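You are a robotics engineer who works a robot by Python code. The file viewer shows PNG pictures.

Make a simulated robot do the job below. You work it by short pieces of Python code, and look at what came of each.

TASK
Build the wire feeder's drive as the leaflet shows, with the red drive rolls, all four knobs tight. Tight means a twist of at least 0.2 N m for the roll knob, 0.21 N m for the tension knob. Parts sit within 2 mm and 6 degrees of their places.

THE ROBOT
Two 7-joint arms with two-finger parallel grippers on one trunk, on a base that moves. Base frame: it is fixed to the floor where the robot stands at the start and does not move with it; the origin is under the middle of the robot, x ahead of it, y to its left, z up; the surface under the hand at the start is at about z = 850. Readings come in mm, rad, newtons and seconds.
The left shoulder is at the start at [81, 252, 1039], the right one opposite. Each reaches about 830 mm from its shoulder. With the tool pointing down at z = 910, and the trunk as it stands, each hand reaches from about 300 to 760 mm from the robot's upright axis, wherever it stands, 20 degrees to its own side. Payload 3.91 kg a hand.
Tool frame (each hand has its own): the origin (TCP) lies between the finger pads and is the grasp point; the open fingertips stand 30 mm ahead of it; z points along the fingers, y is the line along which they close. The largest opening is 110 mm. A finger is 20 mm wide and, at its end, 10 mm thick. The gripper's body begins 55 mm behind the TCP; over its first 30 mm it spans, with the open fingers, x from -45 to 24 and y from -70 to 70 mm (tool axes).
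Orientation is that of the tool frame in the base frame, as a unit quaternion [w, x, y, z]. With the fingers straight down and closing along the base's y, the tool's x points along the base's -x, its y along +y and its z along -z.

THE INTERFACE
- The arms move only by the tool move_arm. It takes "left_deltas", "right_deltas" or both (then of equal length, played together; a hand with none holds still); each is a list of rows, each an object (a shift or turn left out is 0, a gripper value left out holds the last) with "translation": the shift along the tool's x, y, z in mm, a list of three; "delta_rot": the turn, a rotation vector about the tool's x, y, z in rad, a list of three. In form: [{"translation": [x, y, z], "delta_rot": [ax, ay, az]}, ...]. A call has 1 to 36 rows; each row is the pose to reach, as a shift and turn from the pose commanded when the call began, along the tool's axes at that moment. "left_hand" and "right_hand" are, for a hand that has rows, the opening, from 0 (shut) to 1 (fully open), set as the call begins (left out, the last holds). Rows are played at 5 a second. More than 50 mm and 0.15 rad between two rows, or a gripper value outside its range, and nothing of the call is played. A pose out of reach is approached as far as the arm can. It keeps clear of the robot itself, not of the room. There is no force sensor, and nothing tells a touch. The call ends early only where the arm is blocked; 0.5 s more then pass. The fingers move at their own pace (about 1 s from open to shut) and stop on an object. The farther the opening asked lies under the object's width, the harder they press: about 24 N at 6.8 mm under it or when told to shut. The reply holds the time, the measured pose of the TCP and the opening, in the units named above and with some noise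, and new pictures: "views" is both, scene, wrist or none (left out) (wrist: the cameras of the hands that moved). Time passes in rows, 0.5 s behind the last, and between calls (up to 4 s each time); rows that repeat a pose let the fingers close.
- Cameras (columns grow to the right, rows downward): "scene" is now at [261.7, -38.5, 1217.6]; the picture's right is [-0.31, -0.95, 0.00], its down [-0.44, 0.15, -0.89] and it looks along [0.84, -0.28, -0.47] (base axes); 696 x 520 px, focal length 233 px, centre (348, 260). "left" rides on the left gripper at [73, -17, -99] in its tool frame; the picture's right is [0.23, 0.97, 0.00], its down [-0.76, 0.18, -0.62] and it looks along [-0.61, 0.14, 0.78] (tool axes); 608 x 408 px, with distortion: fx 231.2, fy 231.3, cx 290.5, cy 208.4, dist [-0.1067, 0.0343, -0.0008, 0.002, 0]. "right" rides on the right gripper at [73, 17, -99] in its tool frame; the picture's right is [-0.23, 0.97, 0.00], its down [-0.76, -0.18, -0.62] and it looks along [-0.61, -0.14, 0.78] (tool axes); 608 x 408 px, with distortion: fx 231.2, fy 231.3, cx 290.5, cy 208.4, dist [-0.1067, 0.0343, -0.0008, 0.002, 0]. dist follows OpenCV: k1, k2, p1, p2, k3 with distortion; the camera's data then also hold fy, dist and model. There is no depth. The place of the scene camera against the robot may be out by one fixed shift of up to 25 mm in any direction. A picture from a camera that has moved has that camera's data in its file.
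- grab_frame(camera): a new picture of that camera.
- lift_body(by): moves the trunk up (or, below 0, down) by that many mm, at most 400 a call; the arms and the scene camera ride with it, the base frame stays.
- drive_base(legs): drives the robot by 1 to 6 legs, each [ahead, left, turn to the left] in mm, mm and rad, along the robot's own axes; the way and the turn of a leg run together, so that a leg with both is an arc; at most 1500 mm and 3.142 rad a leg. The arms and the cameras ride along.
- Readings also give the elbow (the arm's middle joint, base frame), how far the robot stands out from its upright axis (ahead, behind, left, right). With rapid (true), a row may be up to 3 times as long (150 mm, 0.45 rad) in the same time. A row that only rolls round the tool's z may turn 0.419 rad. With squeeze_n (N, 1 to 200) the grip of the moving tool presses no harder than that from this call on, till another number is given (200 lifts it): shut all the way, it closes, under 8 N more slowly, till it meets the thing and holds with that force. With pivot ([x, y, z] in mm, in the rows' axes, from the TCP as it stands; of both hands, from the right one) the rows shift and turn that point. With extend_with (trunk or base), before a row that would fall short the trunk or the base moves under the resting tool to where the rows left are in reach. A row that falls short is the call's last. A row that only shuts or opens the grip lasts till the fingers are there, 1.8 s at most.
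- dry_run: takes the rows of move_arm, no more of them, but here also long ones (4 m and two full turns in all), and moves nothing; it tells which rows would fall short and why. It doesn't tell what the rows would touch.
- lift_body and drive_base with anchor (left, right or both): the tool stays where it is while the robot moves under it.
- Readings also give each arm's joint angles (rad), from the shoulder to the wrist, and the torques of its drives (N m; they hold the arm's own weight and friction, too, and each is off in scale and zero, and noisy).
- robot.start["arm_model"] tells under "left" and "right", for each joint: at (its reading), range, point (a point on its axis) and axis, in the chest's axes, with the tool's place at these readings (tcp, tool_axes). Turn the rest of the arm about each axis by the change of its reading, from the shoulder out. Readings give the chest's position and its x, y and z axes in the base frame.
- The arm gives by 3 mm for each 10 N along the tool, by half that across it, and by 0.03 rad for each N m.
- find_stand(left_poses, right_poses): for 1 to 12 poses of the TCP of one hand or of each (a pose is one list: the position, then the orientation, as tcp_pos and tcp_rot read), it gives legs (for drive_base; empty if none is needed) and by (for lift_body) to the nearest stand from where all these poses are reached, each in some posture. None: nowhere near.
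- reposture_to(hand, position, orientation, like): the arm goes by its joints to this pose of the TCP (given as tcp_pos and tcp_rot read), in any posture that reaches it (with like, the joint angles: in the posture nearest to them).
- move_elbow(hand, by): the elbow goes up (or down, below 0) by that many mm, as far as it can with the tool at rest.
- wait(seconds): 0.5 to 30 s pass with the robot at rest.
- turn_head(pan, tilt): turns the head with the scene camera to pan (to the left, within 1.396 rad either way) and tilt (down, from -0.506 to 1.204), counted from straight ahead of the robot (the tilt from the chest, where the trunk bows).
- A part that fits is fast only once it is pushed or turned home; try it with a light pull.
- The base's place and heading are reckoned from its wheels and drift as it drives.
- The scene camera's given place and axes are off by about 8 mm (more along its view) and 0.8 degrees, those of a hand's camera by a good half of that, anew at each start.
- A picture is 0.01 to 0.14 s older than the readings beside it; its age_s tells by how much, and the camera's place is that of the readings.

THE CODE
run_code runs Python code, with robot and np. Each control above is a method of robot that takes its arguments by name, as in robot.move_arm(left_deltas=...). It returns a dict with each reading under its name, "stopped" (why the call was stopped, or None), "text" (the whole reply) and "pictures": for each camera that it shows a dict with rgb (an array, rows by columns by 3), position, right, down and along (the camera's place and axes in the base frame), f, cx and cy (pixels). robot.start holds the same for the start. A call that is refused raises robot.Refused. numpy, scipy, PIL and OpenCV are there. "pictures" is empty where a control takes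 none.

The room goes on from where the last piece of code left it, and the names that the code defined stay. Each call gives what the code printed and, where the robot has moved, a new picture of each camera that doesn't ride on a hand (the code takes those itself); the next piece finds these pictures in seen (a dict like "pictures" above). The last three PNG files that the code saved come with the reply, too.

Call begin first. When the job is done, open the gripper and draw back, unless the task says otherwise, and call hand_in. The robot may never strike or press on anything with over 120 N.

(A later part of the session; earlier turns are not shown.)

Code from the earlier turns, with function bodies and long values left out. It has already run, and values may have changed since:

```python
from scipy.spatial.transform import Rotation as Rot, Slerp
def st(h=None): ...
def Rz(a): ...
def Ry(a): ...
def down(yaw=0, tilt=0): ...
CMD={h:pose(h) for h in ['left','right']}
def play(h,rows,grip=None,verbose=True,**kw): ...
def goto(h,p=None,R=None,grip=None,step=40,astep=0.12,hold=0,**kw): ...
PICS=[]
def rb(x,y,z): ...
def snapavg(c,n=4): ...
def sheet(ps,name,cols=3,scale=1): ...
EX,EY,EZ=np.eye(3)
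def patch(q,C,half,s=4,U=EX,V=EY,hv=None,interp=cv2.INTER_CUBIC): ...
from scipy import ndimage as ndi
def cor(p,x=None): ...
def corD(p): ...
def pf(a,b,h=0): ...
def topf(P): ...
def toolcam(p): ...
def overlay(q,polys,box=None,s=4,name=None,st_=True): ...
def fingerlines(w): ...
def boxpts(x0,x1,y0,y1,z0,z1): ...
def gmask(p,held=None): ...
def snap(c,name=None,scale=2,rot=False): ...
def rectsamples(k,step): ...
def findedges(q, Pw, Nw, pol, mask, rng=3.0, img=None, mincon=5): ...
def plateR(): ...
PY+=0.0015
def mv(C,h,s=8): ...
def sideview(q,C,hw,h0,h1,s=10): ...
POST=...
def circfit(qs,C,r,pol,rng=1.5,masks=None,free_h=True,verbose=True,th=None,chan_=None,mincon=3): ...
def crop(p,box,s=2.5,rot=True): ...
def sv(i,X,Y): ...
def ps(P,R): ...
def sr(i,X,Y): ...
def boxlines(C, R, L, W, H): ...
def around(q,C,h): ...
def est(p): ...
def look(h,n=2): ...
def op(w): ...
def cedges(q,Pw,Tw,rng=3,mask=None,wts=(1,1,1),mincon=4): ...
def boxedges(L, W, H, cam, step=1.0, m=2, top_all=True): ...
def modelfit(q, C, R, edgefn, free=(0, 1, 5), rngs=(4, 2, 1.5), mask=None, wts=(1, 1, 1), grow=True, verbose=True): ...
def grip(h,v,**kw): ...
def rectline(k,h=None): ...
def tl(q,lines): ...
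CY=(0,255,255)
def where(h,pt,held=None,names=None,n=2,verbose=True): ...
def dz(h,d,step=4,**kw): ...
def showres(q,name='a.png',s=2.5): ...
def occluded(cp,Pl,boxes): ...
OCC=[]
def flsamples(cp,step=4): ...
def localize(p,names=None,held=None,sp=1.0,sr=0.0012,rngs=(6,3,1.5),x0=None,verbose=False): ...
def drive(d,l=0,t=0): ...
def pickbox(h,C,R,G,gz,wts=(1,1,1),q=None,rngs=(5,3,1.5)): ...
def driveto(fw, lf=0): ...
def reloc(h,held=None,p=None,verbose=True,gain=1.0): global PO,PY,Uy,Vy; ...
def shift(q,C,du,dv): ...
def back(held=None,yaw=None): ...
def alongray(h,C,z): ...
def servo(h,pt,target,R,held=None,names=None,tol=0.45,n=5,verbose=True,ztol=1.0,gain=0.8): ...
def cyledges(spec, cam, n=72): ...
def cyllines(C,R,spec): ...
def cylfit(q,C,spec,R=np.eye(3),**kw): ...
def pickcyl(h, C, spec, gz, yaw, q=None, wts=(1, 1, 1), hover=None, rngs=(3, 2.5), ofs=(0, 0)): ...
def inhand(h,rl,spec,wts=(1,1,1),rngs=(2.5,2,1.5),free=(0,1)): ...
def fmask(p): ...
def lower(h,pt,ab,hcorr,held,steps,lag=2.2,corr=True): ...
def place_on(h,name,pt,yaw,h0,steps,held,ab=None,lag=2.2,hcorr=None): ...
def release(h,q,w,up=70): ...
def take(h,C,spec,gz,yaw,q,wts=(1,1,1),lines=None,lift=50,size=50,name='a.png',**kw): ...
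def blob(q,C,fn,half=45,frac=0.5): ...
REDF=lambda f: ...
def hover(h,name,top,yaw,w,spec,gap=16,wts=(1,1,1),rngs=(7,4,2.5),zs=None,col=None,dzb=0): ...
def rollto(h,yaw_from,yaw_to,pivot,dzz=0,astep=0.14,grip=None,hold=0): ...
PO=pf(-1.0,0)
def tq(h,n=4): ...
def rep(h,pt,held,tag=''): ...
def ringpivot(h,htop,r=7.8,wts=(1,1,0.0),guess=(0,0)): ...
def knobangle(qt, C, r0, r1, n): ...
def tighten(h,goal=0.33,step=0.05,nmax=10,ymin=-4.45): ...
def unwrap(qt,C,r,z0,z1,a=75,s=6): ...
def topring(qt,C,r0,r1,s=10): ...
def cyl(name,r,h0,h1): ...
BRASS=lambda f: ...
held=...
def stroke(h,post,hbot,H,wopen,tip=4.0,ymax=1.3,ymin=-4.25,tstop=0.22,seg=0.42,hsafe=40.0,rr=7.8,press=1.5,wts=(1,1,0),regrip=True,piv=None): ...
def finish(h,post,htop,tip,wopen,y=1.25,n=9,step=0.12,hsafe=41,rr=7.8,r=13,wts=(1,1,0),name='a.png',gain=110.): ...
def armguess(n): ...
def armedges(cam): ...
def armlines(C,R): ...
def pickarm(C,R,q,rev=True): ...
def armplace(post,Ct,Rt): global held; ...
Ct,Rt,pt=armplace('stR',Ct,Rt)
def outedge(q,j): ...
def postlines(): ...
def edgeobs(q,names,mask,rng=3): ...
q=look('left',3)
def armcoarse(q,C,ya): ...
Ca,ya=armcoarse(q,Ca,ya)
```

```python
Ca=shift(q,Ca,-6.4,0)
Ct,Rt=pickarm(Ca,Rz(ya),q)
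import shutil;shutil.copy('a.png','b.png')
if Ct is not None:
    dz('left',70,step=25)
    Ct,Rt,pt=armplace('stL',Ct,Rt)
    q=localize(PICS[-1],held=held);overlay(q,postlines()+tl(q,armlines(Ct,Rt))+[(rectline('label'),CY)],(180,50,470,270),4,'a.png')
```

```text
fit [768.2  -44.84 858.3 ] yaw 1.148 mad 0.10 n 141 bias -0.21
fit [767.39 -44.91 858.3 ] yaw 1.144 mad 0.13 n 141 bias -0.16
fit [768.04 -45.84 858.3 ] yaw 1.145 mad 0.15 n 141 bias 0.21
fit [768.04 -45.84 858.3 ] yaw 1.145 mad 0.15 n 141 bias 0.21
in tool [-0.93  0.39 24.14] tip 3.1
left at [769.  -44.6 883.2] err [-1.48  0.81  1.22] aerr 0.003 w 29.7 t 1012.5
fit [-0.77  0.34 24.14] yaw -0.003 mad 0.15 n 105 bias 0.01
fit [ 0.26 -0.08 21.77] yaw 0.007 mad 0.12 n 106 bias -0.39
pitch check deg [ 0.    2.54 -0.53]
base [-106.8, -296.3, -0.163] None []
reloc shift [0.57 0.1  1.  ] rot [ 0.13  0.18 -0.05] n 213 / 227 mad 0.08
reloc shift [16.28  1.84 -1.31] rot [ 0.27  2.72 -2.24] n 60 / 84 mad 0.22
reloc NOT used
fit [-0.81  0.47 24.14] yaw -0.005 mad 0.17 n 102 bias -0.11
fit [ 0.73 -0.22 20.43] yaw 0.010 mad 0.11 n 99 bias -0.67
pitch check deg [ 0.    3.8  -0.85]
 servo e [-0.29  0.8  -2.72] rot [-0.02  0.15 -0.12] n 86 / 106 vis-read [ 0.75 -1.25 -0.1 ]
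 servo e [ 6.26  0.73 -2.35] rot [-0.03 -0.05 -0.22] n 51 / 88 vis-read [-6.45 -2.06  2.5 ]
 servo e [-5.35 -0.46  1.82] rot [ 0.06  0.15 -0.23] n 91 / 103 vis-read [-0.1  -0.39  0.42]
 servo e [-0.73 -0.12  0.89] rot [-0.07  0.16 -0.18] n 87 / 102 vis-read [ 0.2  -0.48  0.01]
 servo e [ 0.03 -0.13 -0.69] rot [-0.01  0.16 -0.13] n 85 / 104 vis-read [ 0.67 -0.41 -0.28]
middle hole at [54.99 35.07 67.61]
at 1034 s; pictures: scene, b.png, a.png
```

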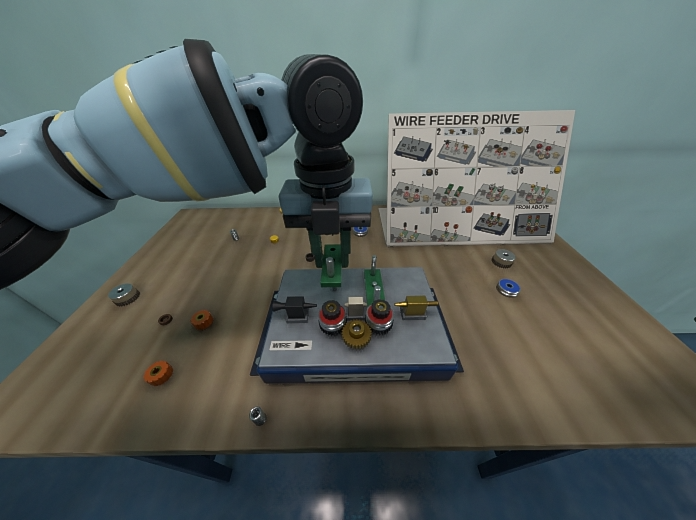

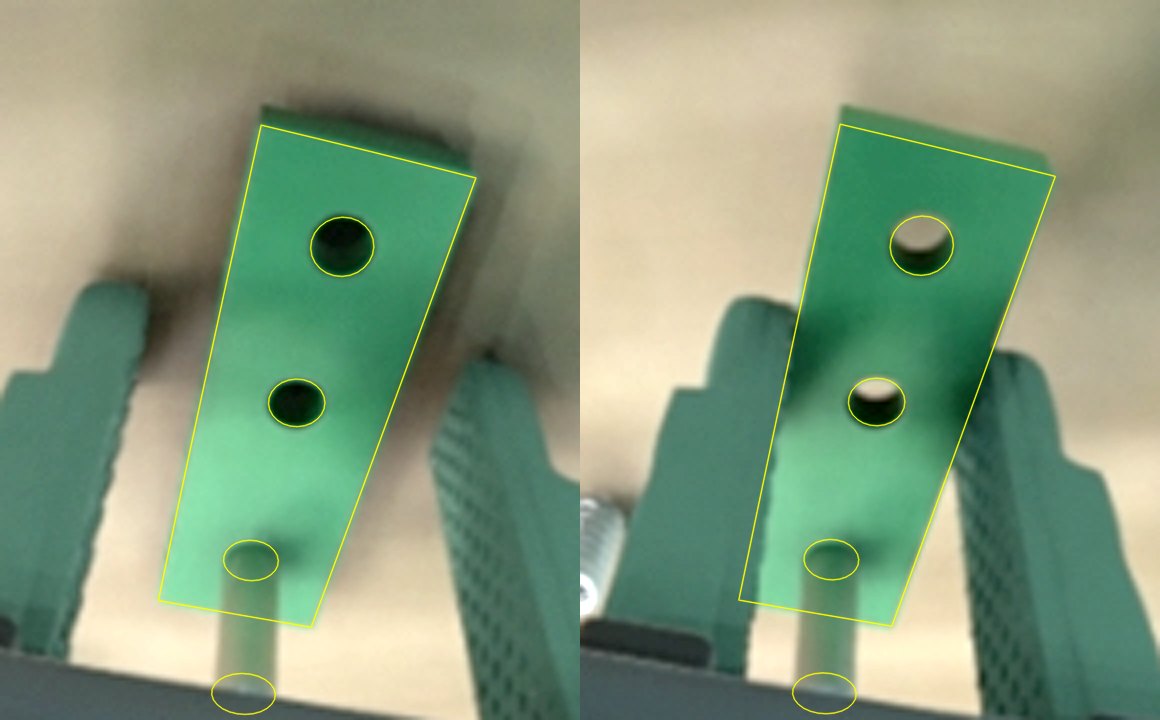

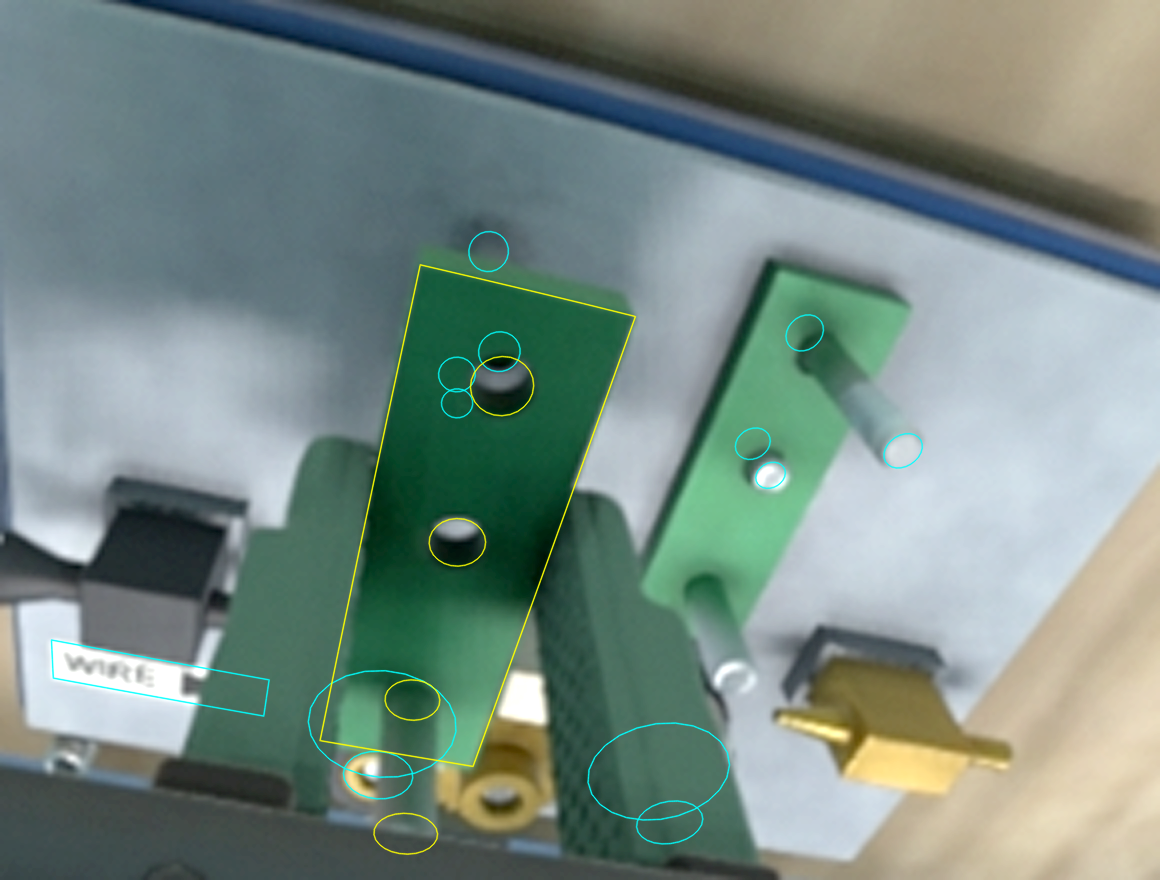

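```python
_loc=localize
def localize(p,names=None,held=None,verbose=False,**kw):
    q=_loc(p,names=names,held=held,**kw)
    if not kw and q['d'] is not None and np.linalg.norm(q['d'])>2.3:
        q2=_loc(p,names=names,held=held,rngs=(2.5,2,1.5),sp=0.6)
        if np.linalg.norm(q2['d'])<np.linalg.norm(q['d']) and q2['n']>=0.8*q['n']: q=q2
        else: print('  (large vis-read',q['d'],q['n'],q2['d'],q2['n'],')')
    if verbose: print('loc',p['id'],'n',q['n'],'/',len(q['res'][1]),'mad %.2f'%q['mad'],'vis-read',q['d'])
    return q
q=lower('left',pt,POST['stL'][:2],55,held,[2.5,2.5,3,5,10,10,7,3,3,4,4,3,2,2],lag=2.5)
overlay(q,tl(q,armlines(Ct,Rt)),(200,60,400,270),4,'a.png');
```

```text
at [82.24 35.28 56.36] lag 0.2 tq 18.83 7.87 -0.06 -0.04 0.08
 at [82.22 35.23 53.02] lag -0.6 tq 18.83 7.57 -0.03 -0.14 0.03
 at [81.64 35.06 50.13] lag -0.5 tq 19.18 7.43 -0.47 0.03 0.06
 at [81.55 35.17 44.81] lag -0.8 tq 19.25 7.77 -0.08 -0.16 0.0
 at [81.42 34.9  35.45] lag -0.2 tq 19.55 7.57 -0.09 -0.11 0.0
 at [81.12 35.31 29.78] lag 4.2 tq 14.56 5.25 -0.15 0.18 0.06
at 1041 s; pictures: scene, a.png
```

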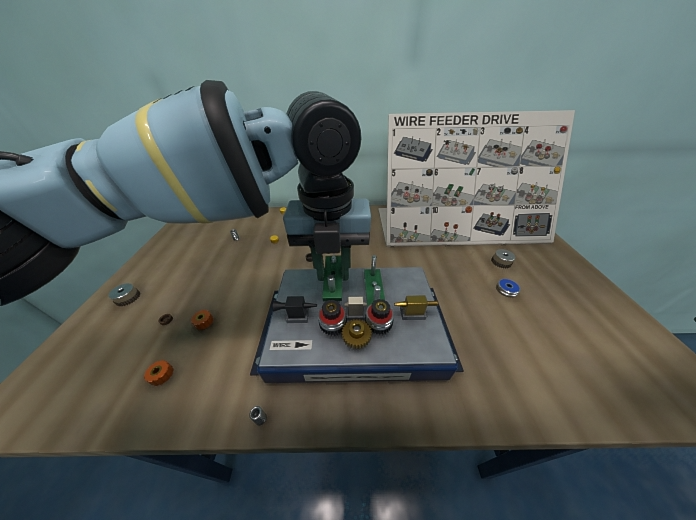

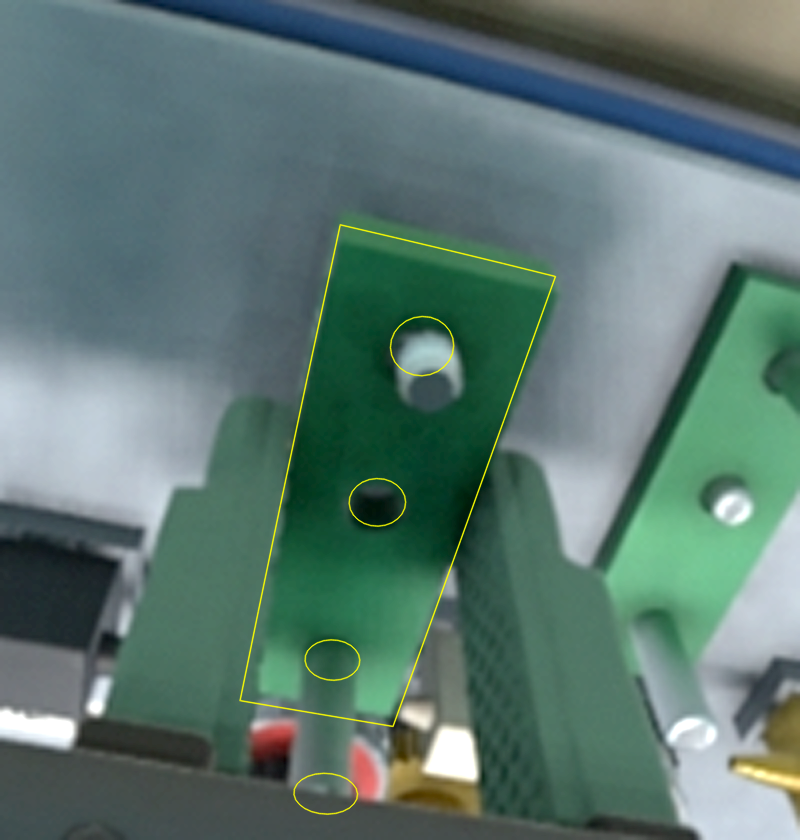

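```python
dz('left',4.5);q=where('left',pt,held,n=4);qt=toolcam(q)
qref=toolcam(cor([p for p in PICS if p['cam']=='left'][-8]))
def armedges2(cam):
    P=[];T=[];th=np.linspace(0,2*np.pi,36,endpoint=False)
    P+=list(np.c_[4.5*np.cos(th),4.5*np.sin(th),0*th]);T+=list(np.c_[-np.sin(th),np.cos(th),0*th])
    for s in(-1,1):
        for x in np.arange(-45,39,2.5): P.append([x,s*15,0 if s*cam[1]<15 else -9]);T.append([1,0,0])
    for y in np.arange(-13,13.1,1.3): P+=[[41.3,y,-9],[41.0,y,0]];T+=[[0,1,0]]*2
    for y in np.arange(-13,13.1,1.0):
        if abs(y)>8: P.append([-49.3,y,0]);T.append([0,1,0])
    return np.array(P,float),np.array(T,float)
def pitched(Ct,Rt,ang,piv=np.array([0,0,27.])):
    R=Ry(ang);return piv+R@(Ct-piv),R@Rt
L=lambda C,R:armlines(C,R)+boxlines(C+R@[-4,0,0],R,90.6,30,9)[1:2]
sheet([overlay(qref,L(Ct,Rt),(245,95,350,265),6)]+[overlay(qt,L(*pitched(Ct,Rt,np.radians(a))),(245,95,350,265),6) for a in(0,6)],'a.png',3)
```

```text
vis [81.13 35.04 29.71] read [81.12 35.39 29.48] cmd [82.05 35.92 30.07] w 29.3 tq [18.74, 0.55, 7.24, -1.68, -0.57, 0.19, 0.07]
at 1043 s; pictures: scene, a.png
```

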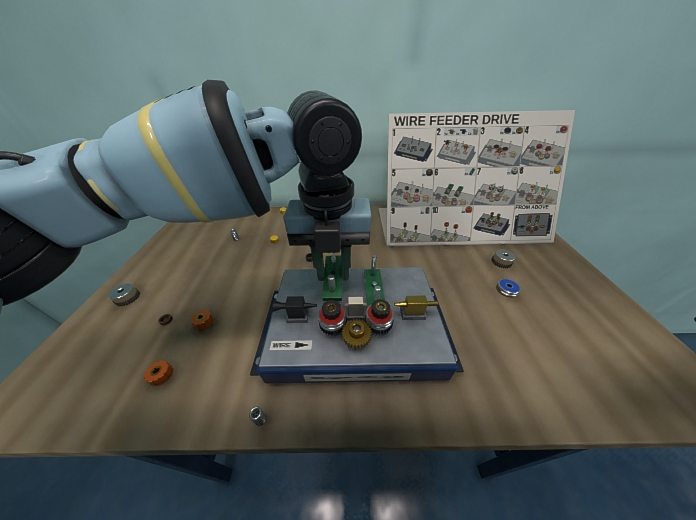

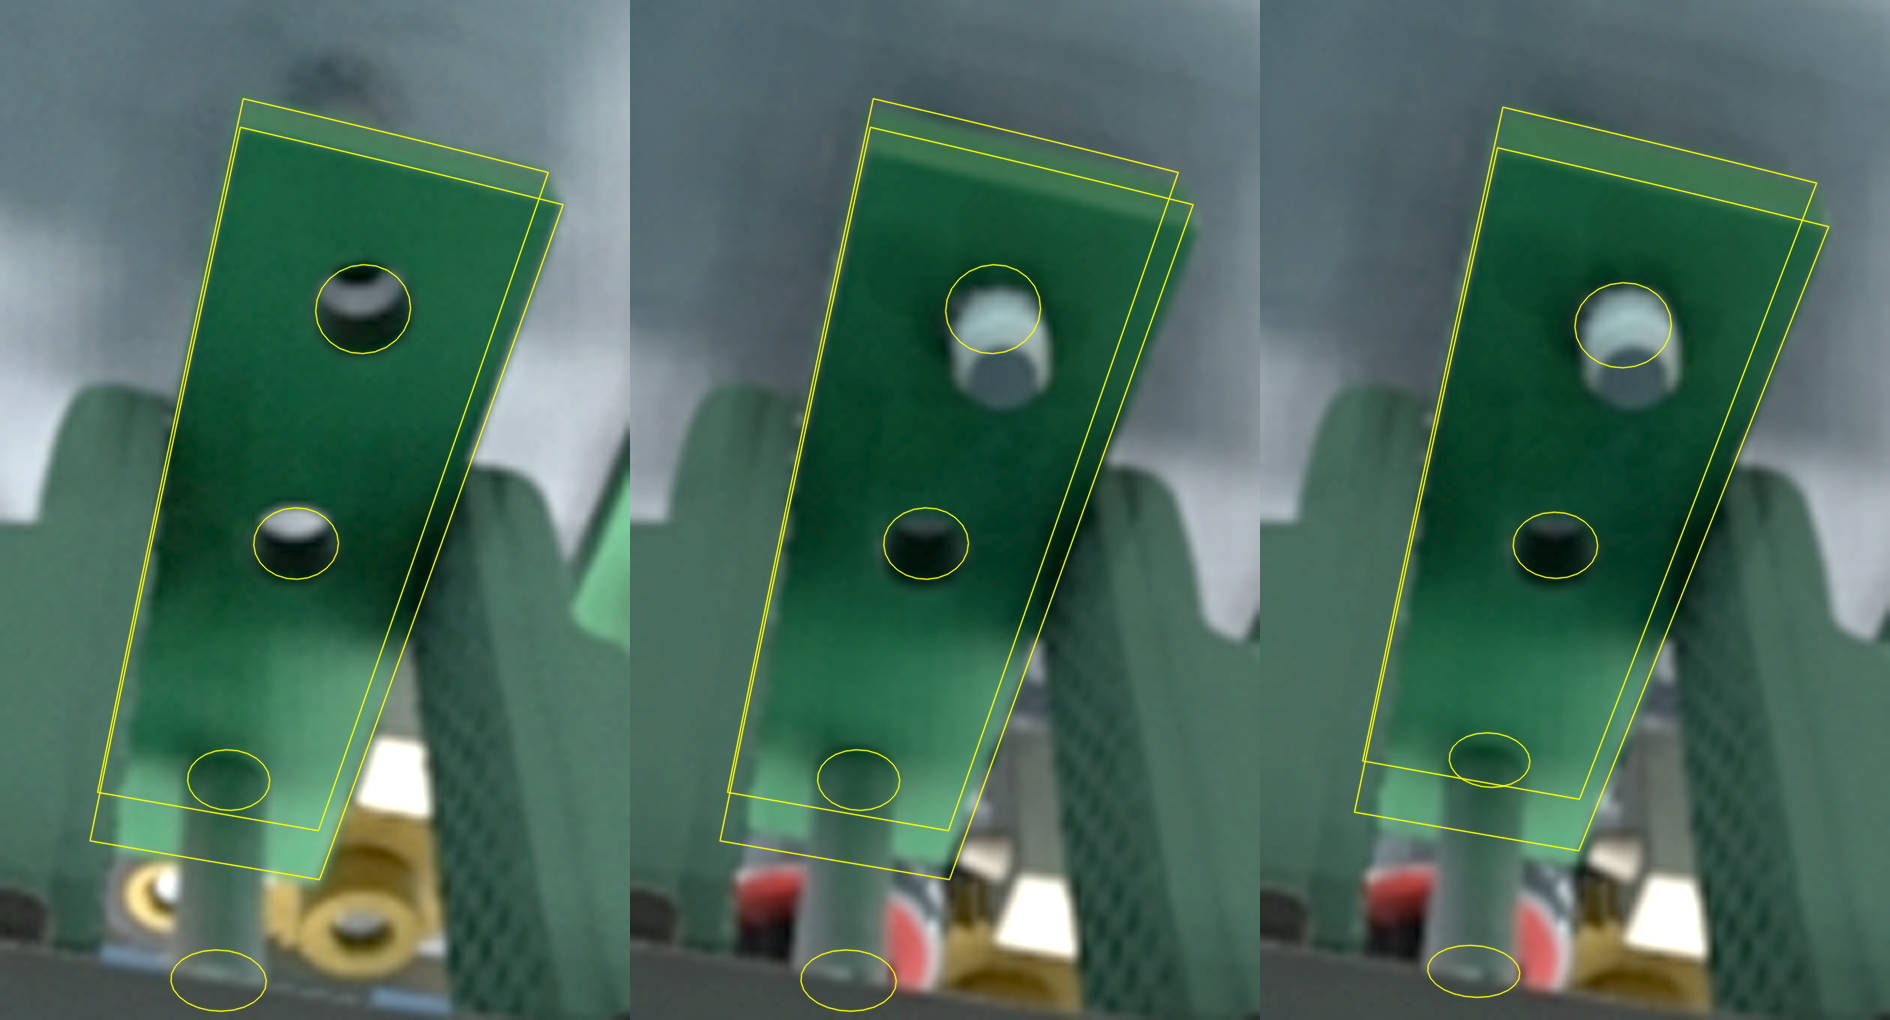

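```python
C0,R0=modelfit(qref,Ct,Rt,armedges2,free=(0,1,2,4,5),mask=fmask(q),wts=(1,0.6,0.3),rngs=(1.5,1.5),grow=False);print('ref pitch',np.degrees(Rot.from_matrix(R0@Rt.T).as_rotvec()))
C1,R1=modelfit(qt,*pitched(Ct,Rt,np.radians(5)),armedges2,free=(0,1,2,4,5),mask=fmask(q),wts=(1,0.6,0.3),rngs=(2,1.5),grow=False);print('now pitch',np.degrees(Rot.from_matrix(R1@Rt.T).as_rotvec()))
C2,R2=pitched(Ct,Rt,np.radians(5.2));C2,R2=modelfit(qt,C2,R2,armedges2,free=(0,1,5),mask=fmask(q),wts=(1,0.6,0.3),rngs=(2,1.5),grow=False)
mid=C2+R2@[27.15,0,-4.5];Tp,Tr=q['T'];print('hole middle at',topf(Tp+Tr@mid))
P0,Rc=CMD['left'];Rn=Rc@Ry(-np.radians(5.0));c=P0+Rc@mid
e=Rz(PY)@[-0.6,-0.6,0]
rows=[(c+e*i/5-(Rc@Ry(-np.radians(i)))@mid,Rc@Ry(-np.radians(i))) for i in range(1,6)]
play('left',rows,verbose=False)
pt2=C2+R2@[27.15,0,-9];q=where('left',pt2,held,n=3);Tp,Tr=q['T'];print('middle hole',topf(Tp+Tr@C2),'arm up axis',Rz(PY).T@(Tr@R2)[:,2])
overlay(toolcam(q),L(C2,R2),(245,95,350,265),6,'a.png');
```

```text
fit [-0.87  0.6  24.32] yaw -0.003 mad 0.14 n 117 bias -0.00
ref pitch [-0.01 -1.09  0.12]
fit [-1.7   0.74 24.17] yaw 0.001 mad 0.14 n 114 bias -0.00
now pitch [0.01 3.97 0.39]
fit [-1.41  0.77 24.26] yaw -0.002 mad 0.17 n 111 bias 0.00
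hole middle at [80.83 34.65 36.58]
 vis [80.9  33.48 32.9 ] read [80.86 34.88 32.57] cmd [81.16 34.93 32.43] w 29.3 tq [19.85, 0.24, 8.28, -1.02, 0.11, 0.15, 0.09]
middle hole [53.72 33.57 41.81] arm up axis [-0. -0.  1.]
at 1044 s; pictures: scene, a.png
```

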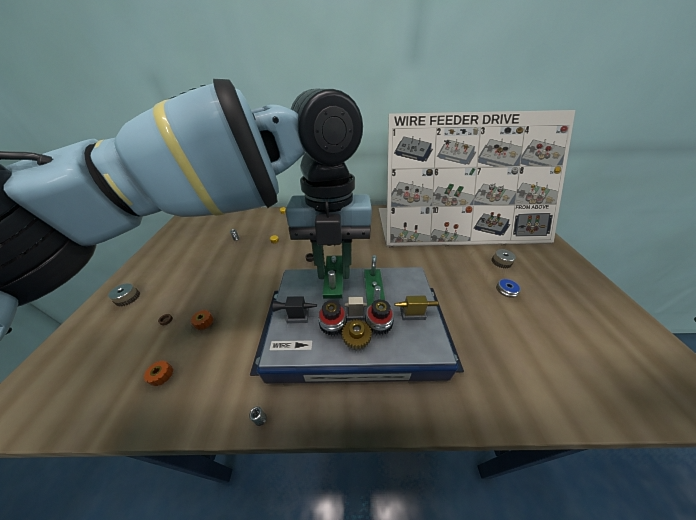

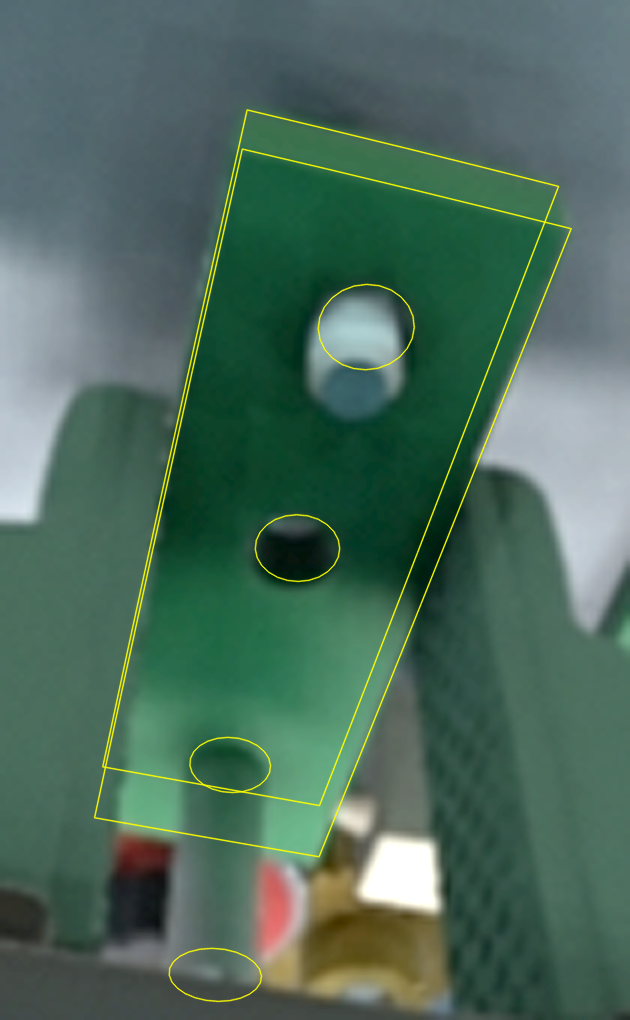

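```python
goto('left',CMD['left'][0]+Rz(PY)@[-0.4,0.6,0],verbose=False)
q=lower('left',pt2,(0,0),99,held,[2.5]*6,lag=1.7)
overlay(toolcam(q),L(C2,R2),(245,95,350,265),5,'a.png');
```

```text
at [80.91 34.41 32.  ] lag 1.8 tq 18.21 6.92 0.06 -0.1 0.0
at 1046 s; pictures: scene, a.png
```

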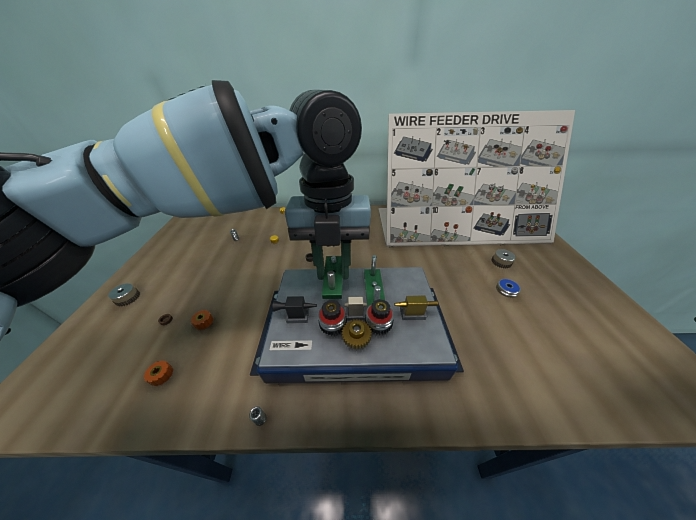

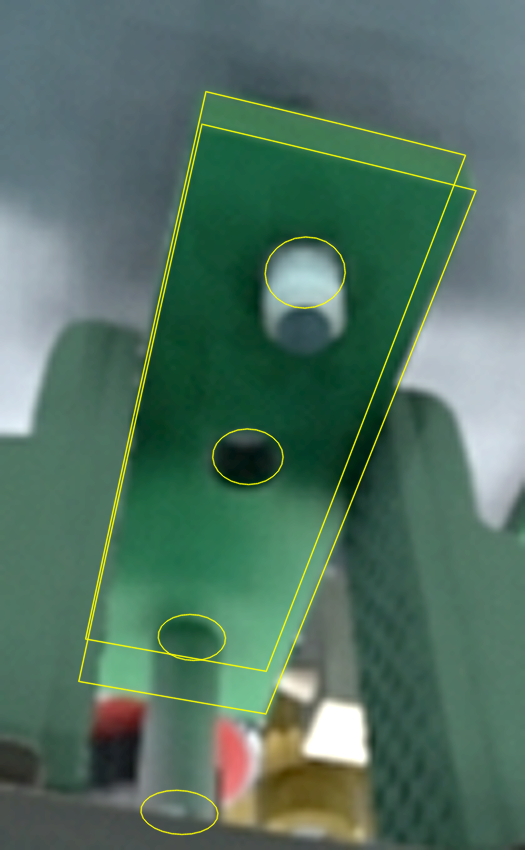

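```python
goto('left',CMD['left'][0]+[0,0,4],verbose=False)
goto('left',CMD['left'][0]+Rz(PY)@[-0.8,0.1,0],verbose=False);q=where('left',pt2,held,n=3);a=overlay(toolcam(q),L(C2,R2)[1:2],(285,130,325,175),12)
q=lower('left',pt2,(0,0),99,held,[2,2,2,2.5,2.5,3,3],lag=1.7)
sheet([a,overlay(toolcam(q),L(C2,R2)[1:2],(285,130,325,175),12)],'a.png',2);
```

```text
vis [79.93 34.6  34.26] read [79.67 35.42 34.77] cmd [79.96 35.63 33.93] w 29.3 tq [19.08, -0.05, 7.73, -0.86, 0.01, -0.1, 0.07]
 at [80.19 34.34 32.54] lag 0.3 tq 19.64 7.41 0.05 -0.15 0.08
 at [80.11 34.43 30.57] lag 0.4 tq 19.79 7.97 0.02 -0.1 -0.02
 at [80.34 33.88 27.73] lag -0.5 tq 19.58 7.41 0.04 -0.12 0.11
 at [80.42 34.16 25.33] lag -0.4 tq 19.81 7.98 -0.01 -0.16 0.06
 at [80.33 34.22 23.12] lag -0.1 tq 19.74 7.77 0.05 -0.07 0.07
 at [79.92 34.25 20.35] lag 0.1 tq 19.76 8.09 0.02 -0.11 0.09
 at [79.89 34.41 16.91] lag -0.3 tq 19.55 7.93 0.08 -0.15 0.05
at 1056 s; pictures: scene, a.png
```

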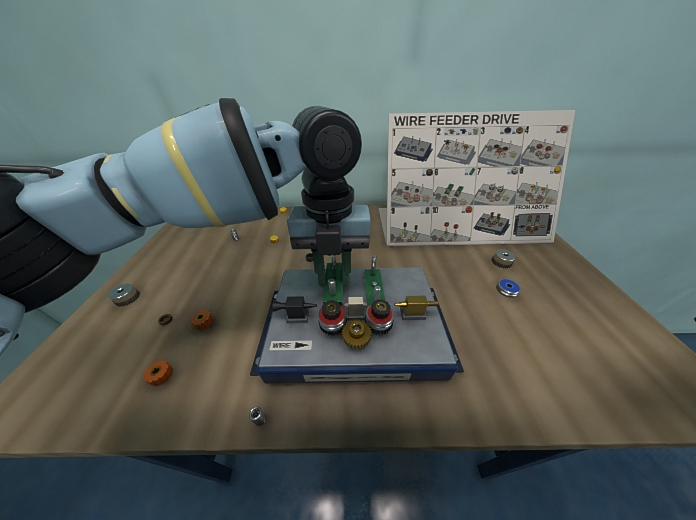

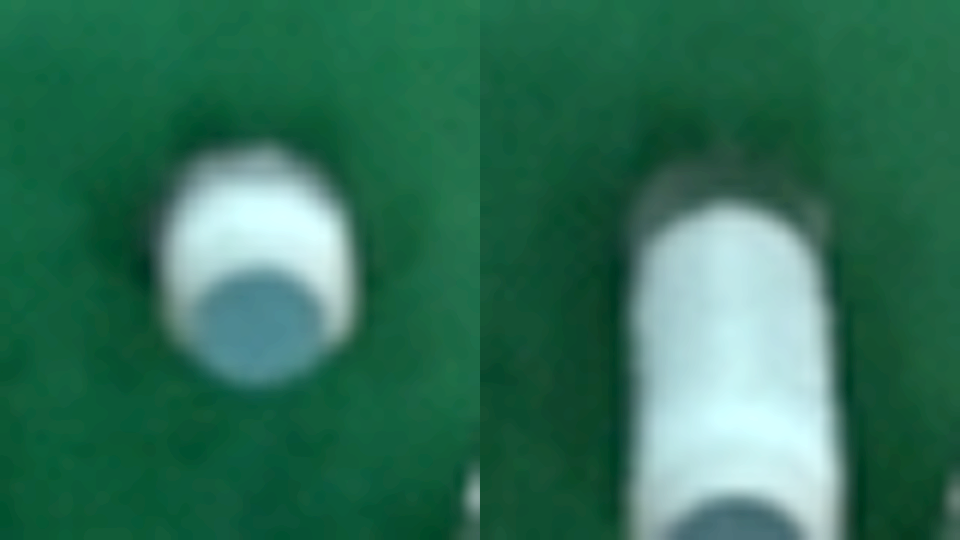

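```python
q=lower('left',pt2,(0,0),99,held,[2,2,2,3,3,3,2,2,2],lag=2.2)
overlay(toolcam(q),L(C2,R2),(225,95,370,265),4,'a.png');
```

```text
at [80.03 34.5  15.1 ] lag 0.2 tq 19.37 7.96 0.04 -0.15 0.01
 at [80.47 34.51 13.22] lag 0.3 tq 19.81 7.65 0.01 -0.12 0.11
 at [80.79 34.79 11.68] lag 0.7 tq 19.32 7.89 0.06 -0.16 0.06
 at [79.75 34.87  8.26] lag 0.3 tq 19.47 7.4 -0.02 -0.33 0.02
 at [79.85 34.74  4.94] lag -0.0 tq 20.27 7.86 0.08 -0.2 0.09
 at [80.   34.87  2.08] lag 0.1 tq 19.28 7.76 0.02 -0.15 0.05
 at [80.38 35.9   0.89] lag 0.9 tq 19.64 8.22 0.07 -0.12 0.09
 at [80.36 34.71 -1.52] lag 0.5 tq 18.83 7.23 0.03 -0.16 0.03
 at [81.11 35.75 -0.77] lag 3.3 tq 17.19 6.69 -0.02 -0.05 0.1
at 1066 s; pictures: scene, a.png
```

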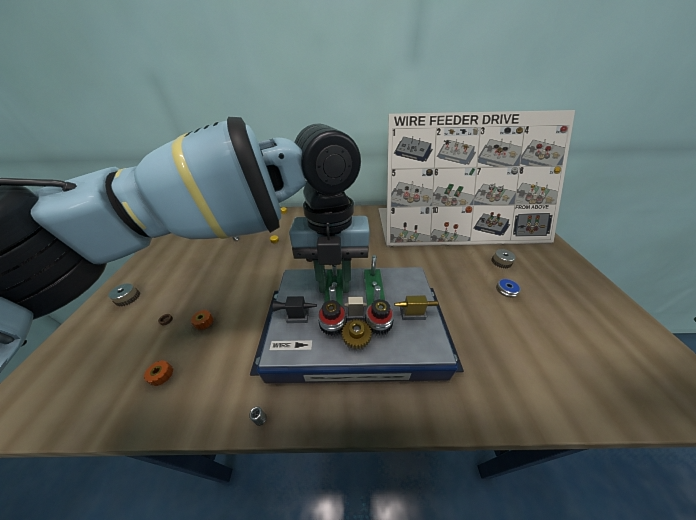

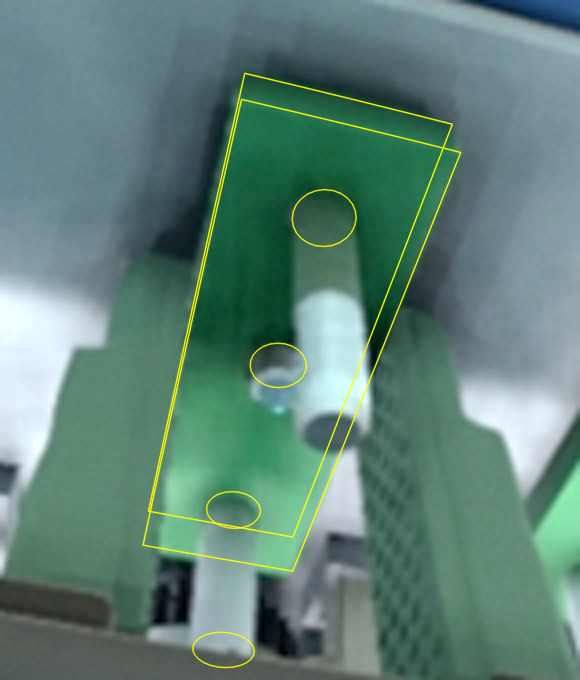

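```python
release('left',q,40,up=105)
OCC.append(([5,20,0],[97,50,10]));OCC.append(([15,30,0],[26,40,41]))
AV=[]
for P,R in[(pf(45,20,115),down(PY-1.6)),(pf(50,10,105),down(PY)),(pf(0,0,100),down(PY,0.15))]:
    goto('left',P,R,grip=1,verbose=False);AV.append(localize(snapavg('left',3),verbose=True))
PO=pf(-0.6*np.mean([k['d'][0] for k in AV]),-0.6*np.mean([k['d'][1] for k in AV]))
AV=[localize(PICS[k['id']]) for k in AV]
for n,b in[('axL',35),('axR',-35)]:
    C,r=circfit(AV,pf(20.3,b,40),4.0,1,masks=[gmask(k) for k in AV]);POST[n]=list(topf(C))
def postlines():
    L=[]
    for k,(a,b,h) in POST.items():
        if k[:2]=='sh' and k!='shM': L+=cyllines(pf(a,b,49.6),np.eye(3),[(7.8,0,0)])+cyllines(pf(a,b,33.8),np.eye(3),[(17.6,0,0)])
        elif k[:2]=='ax': L+=cyllines(pf(a,b,0),np.eye(3),[(5,9,0),(4,h,0)])
        elif k!='shM': L+=cyllines(pf(a,b,0),np.eye(3),[(4,9,0),(3.2,h,0)])
    return [(l,CY) for l in L]
sheet([overlay(k,postlines(),around(k,pf(35,0,20),85),5)[::-1,::-1] for k in AV[1:]],'a.png',2)
```

```text
loc 397 n 99 / 144 mad 0.18 vis-read [ 0.4  -0.17  0.77]
loc 398 n 111 / 133 mad 0.16 vis-read [ 0.62 -0.57  0.35]
loc 399 n 128 / 152 mad 0.11 vis-read [ 0.56 -0.48  0.15]
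circle [ 383.82 -336.88  945.72] plate [21.37 34.7  41.42] r 4.68 mad 0.24 97
circle [ 371.67 -405.99  946.36] plate [ 19.57 -35.44  42.06] r 3.92 mad 0.32 88
at 1078 s; pictures: scene, a.png
```

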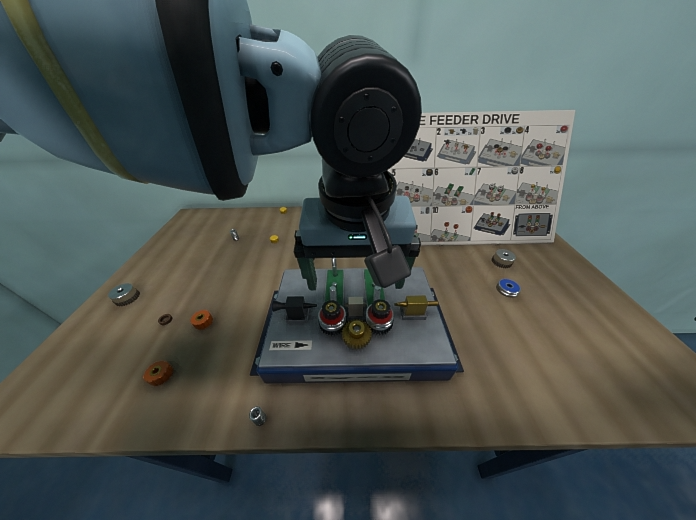

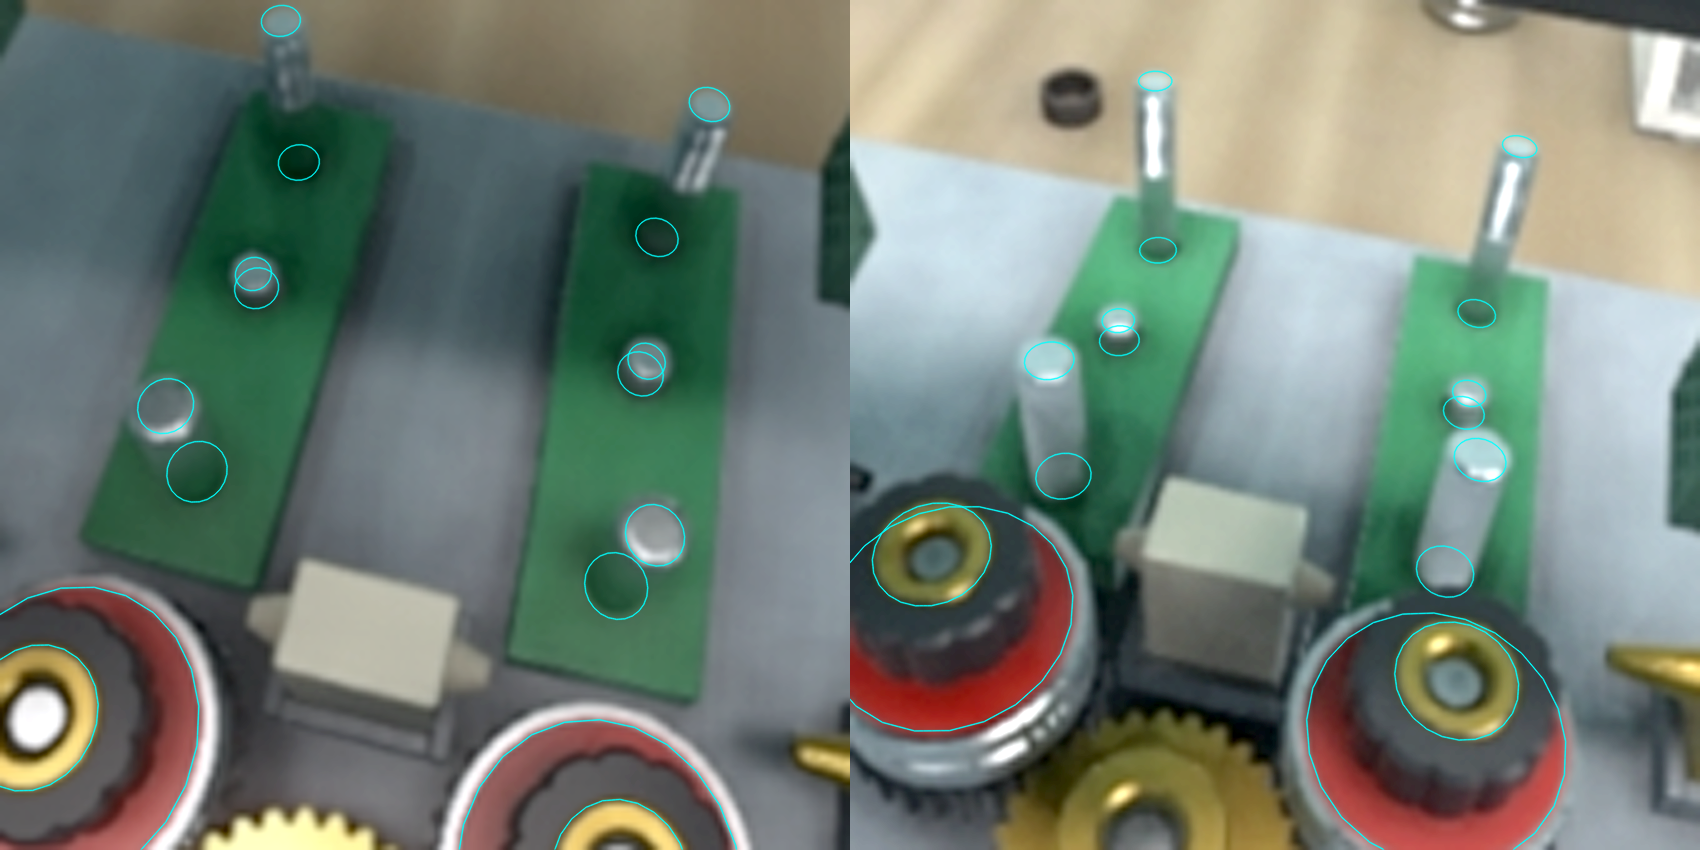

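```python
def armout(cam):
    P=[];T=[]
    for s in(-1,1):
        for x in np.arange(-46,39,2.0): P.append([x,s*15,0 if s*cam[1]<15 else -9]);T.append([1,0,0])
    for y in np.arange(-13,13.1,1.0):
        P.append([41.3,y,0 if cam[0]<41.3 else -9]);T.append([0,1,0]);P.append([-49.3,y,0]);T.append([0,1,0])
    return np.array(P,float),np.array(T,float)
for n,b in[('axL',35),('axR',-35)]:
    out=[]
    for k in AV[:2]:
        C,R=modelfit(k,pf(55.1,b,9),Rz(PY),armout,mask=gmask(k),wts=(1,0.2,0.6),rngs=(2.5,1.5),verbose=False)
        out.append(topf(C+R@[-35,0,32]));print(n,topf(C),'yaw %.2f deg'%np.degrees(np.arctan2(R[1,0],R[0,0])-PY),out[-1])
    POST[n]=list(np.mean(out,0))
ims=[]
for n in['axL','axR']:
    for k in AV: ims.append(overlay(k,postlines(),around(k,pf(*POST[n][:2],28),25),10))
sheet(ims,'a.png',3)
```

```text
axL [55.64 34.64  9.  ] yaw 0.11 deg [20.64 34.57 41.  ]
axL [54.22 34.4   9.  ] yaw -0.74 deg [19.22 34.85 41.  ]
axR [ 54.89 -35.5    9.  ] yaw 0.33 deg [ 19.89 -35.7   41.  ]
axR [ 53.97 -34.98   9.  ] yaw 0.34 deg [ 18.97 -35.18  41.  ]
at 1078 s; pictures: a.png
```

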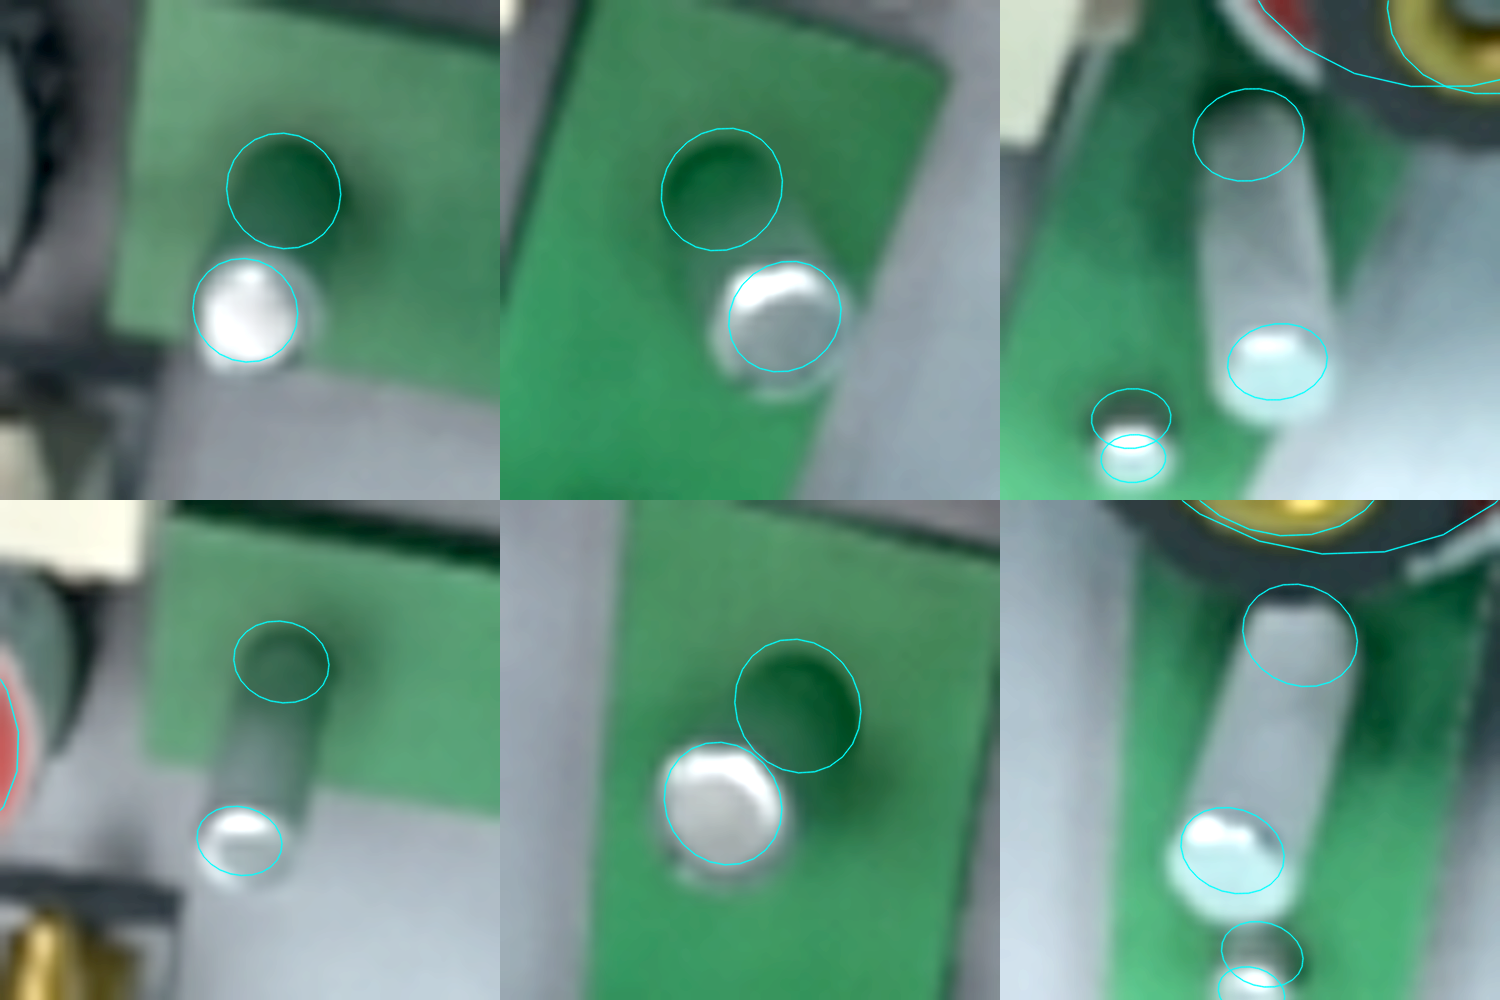

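```python
def armout(cam):
    P=[];T=[]
    for s in(-1,1):
        for x in np.arange(-46,39,2.0): P.append([x,s*15,0 if s*cam[1]<15 else -9.5]);T.append([1,0,0])
    for y in np.arange(-13,13.1,1.0):
        P.append([41.0,y,0 if cam[0]<41.3 else -9.5]);T.append([0,1,0]);P.append([-49.0,y,0]);T.append([0,1,0])
    return np.array(P,float),np.array(T,float)
for n,b in[('axL',35),('axR',-35)]:
    out=[]
    for k in AV[:2]:
        C,R=modelfit(k,pf(55.1,b,10),Rz(PY),armout,mask=gmask(k),wts=(1,0.2,0.6),rngs=(2.5,1.5),verbose=False)
        out.append(topf(C+R@[-34.7,0,32.5]));print(n,topf(C),'yaw %.2f deg'%np.degrees(np.arctan2(R[1,0],R[0,0])-PY),out[-1])
POST['axL']=[20.4,34.8,42.5];POST['axR']=[20.0,-35.3,42.5]
sheet([overlay(k,postlines(),around(k,pf(*POST[n][:2],28),25),6) for n in['axL','axR'] for k in AV],'b.png',6)
PR=[(20,0,'far'),(5.4,0,'all'),(5.4,0,'all'),(21,-23,'near')]
q,C=hover('left','press1',23,PY,62,PR,zs=1030)
overlay(q,cyllines(C,np.eye(3),PR),around(q,C,60),6,'a.png');
```

```text
axL [55.29 34.86 10.  ] yaw 0.08 deg [20.59 34.81 42.5 ]
axL [54.92 35.39 10.  ] yaw 1.35 deg [20.23 34.57 42.5 ]
axR [ 55.01 -35.02  10.  ] yaw 0.33 deg [ 20.31 -35.22  42.5 ]
axR [ 53.48 -34.85  10.  ] yaw 0.35 deg [ 18.78 -35.06  42.5 ]
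fit [512.28  79.09 872.3 ] yaw 0.000 mad 0.41 n 145 bias 0.09
shift from map [-2.51 -0.02  0.  ]
at 1083 s; pictures: scene, b.png, a.png
```

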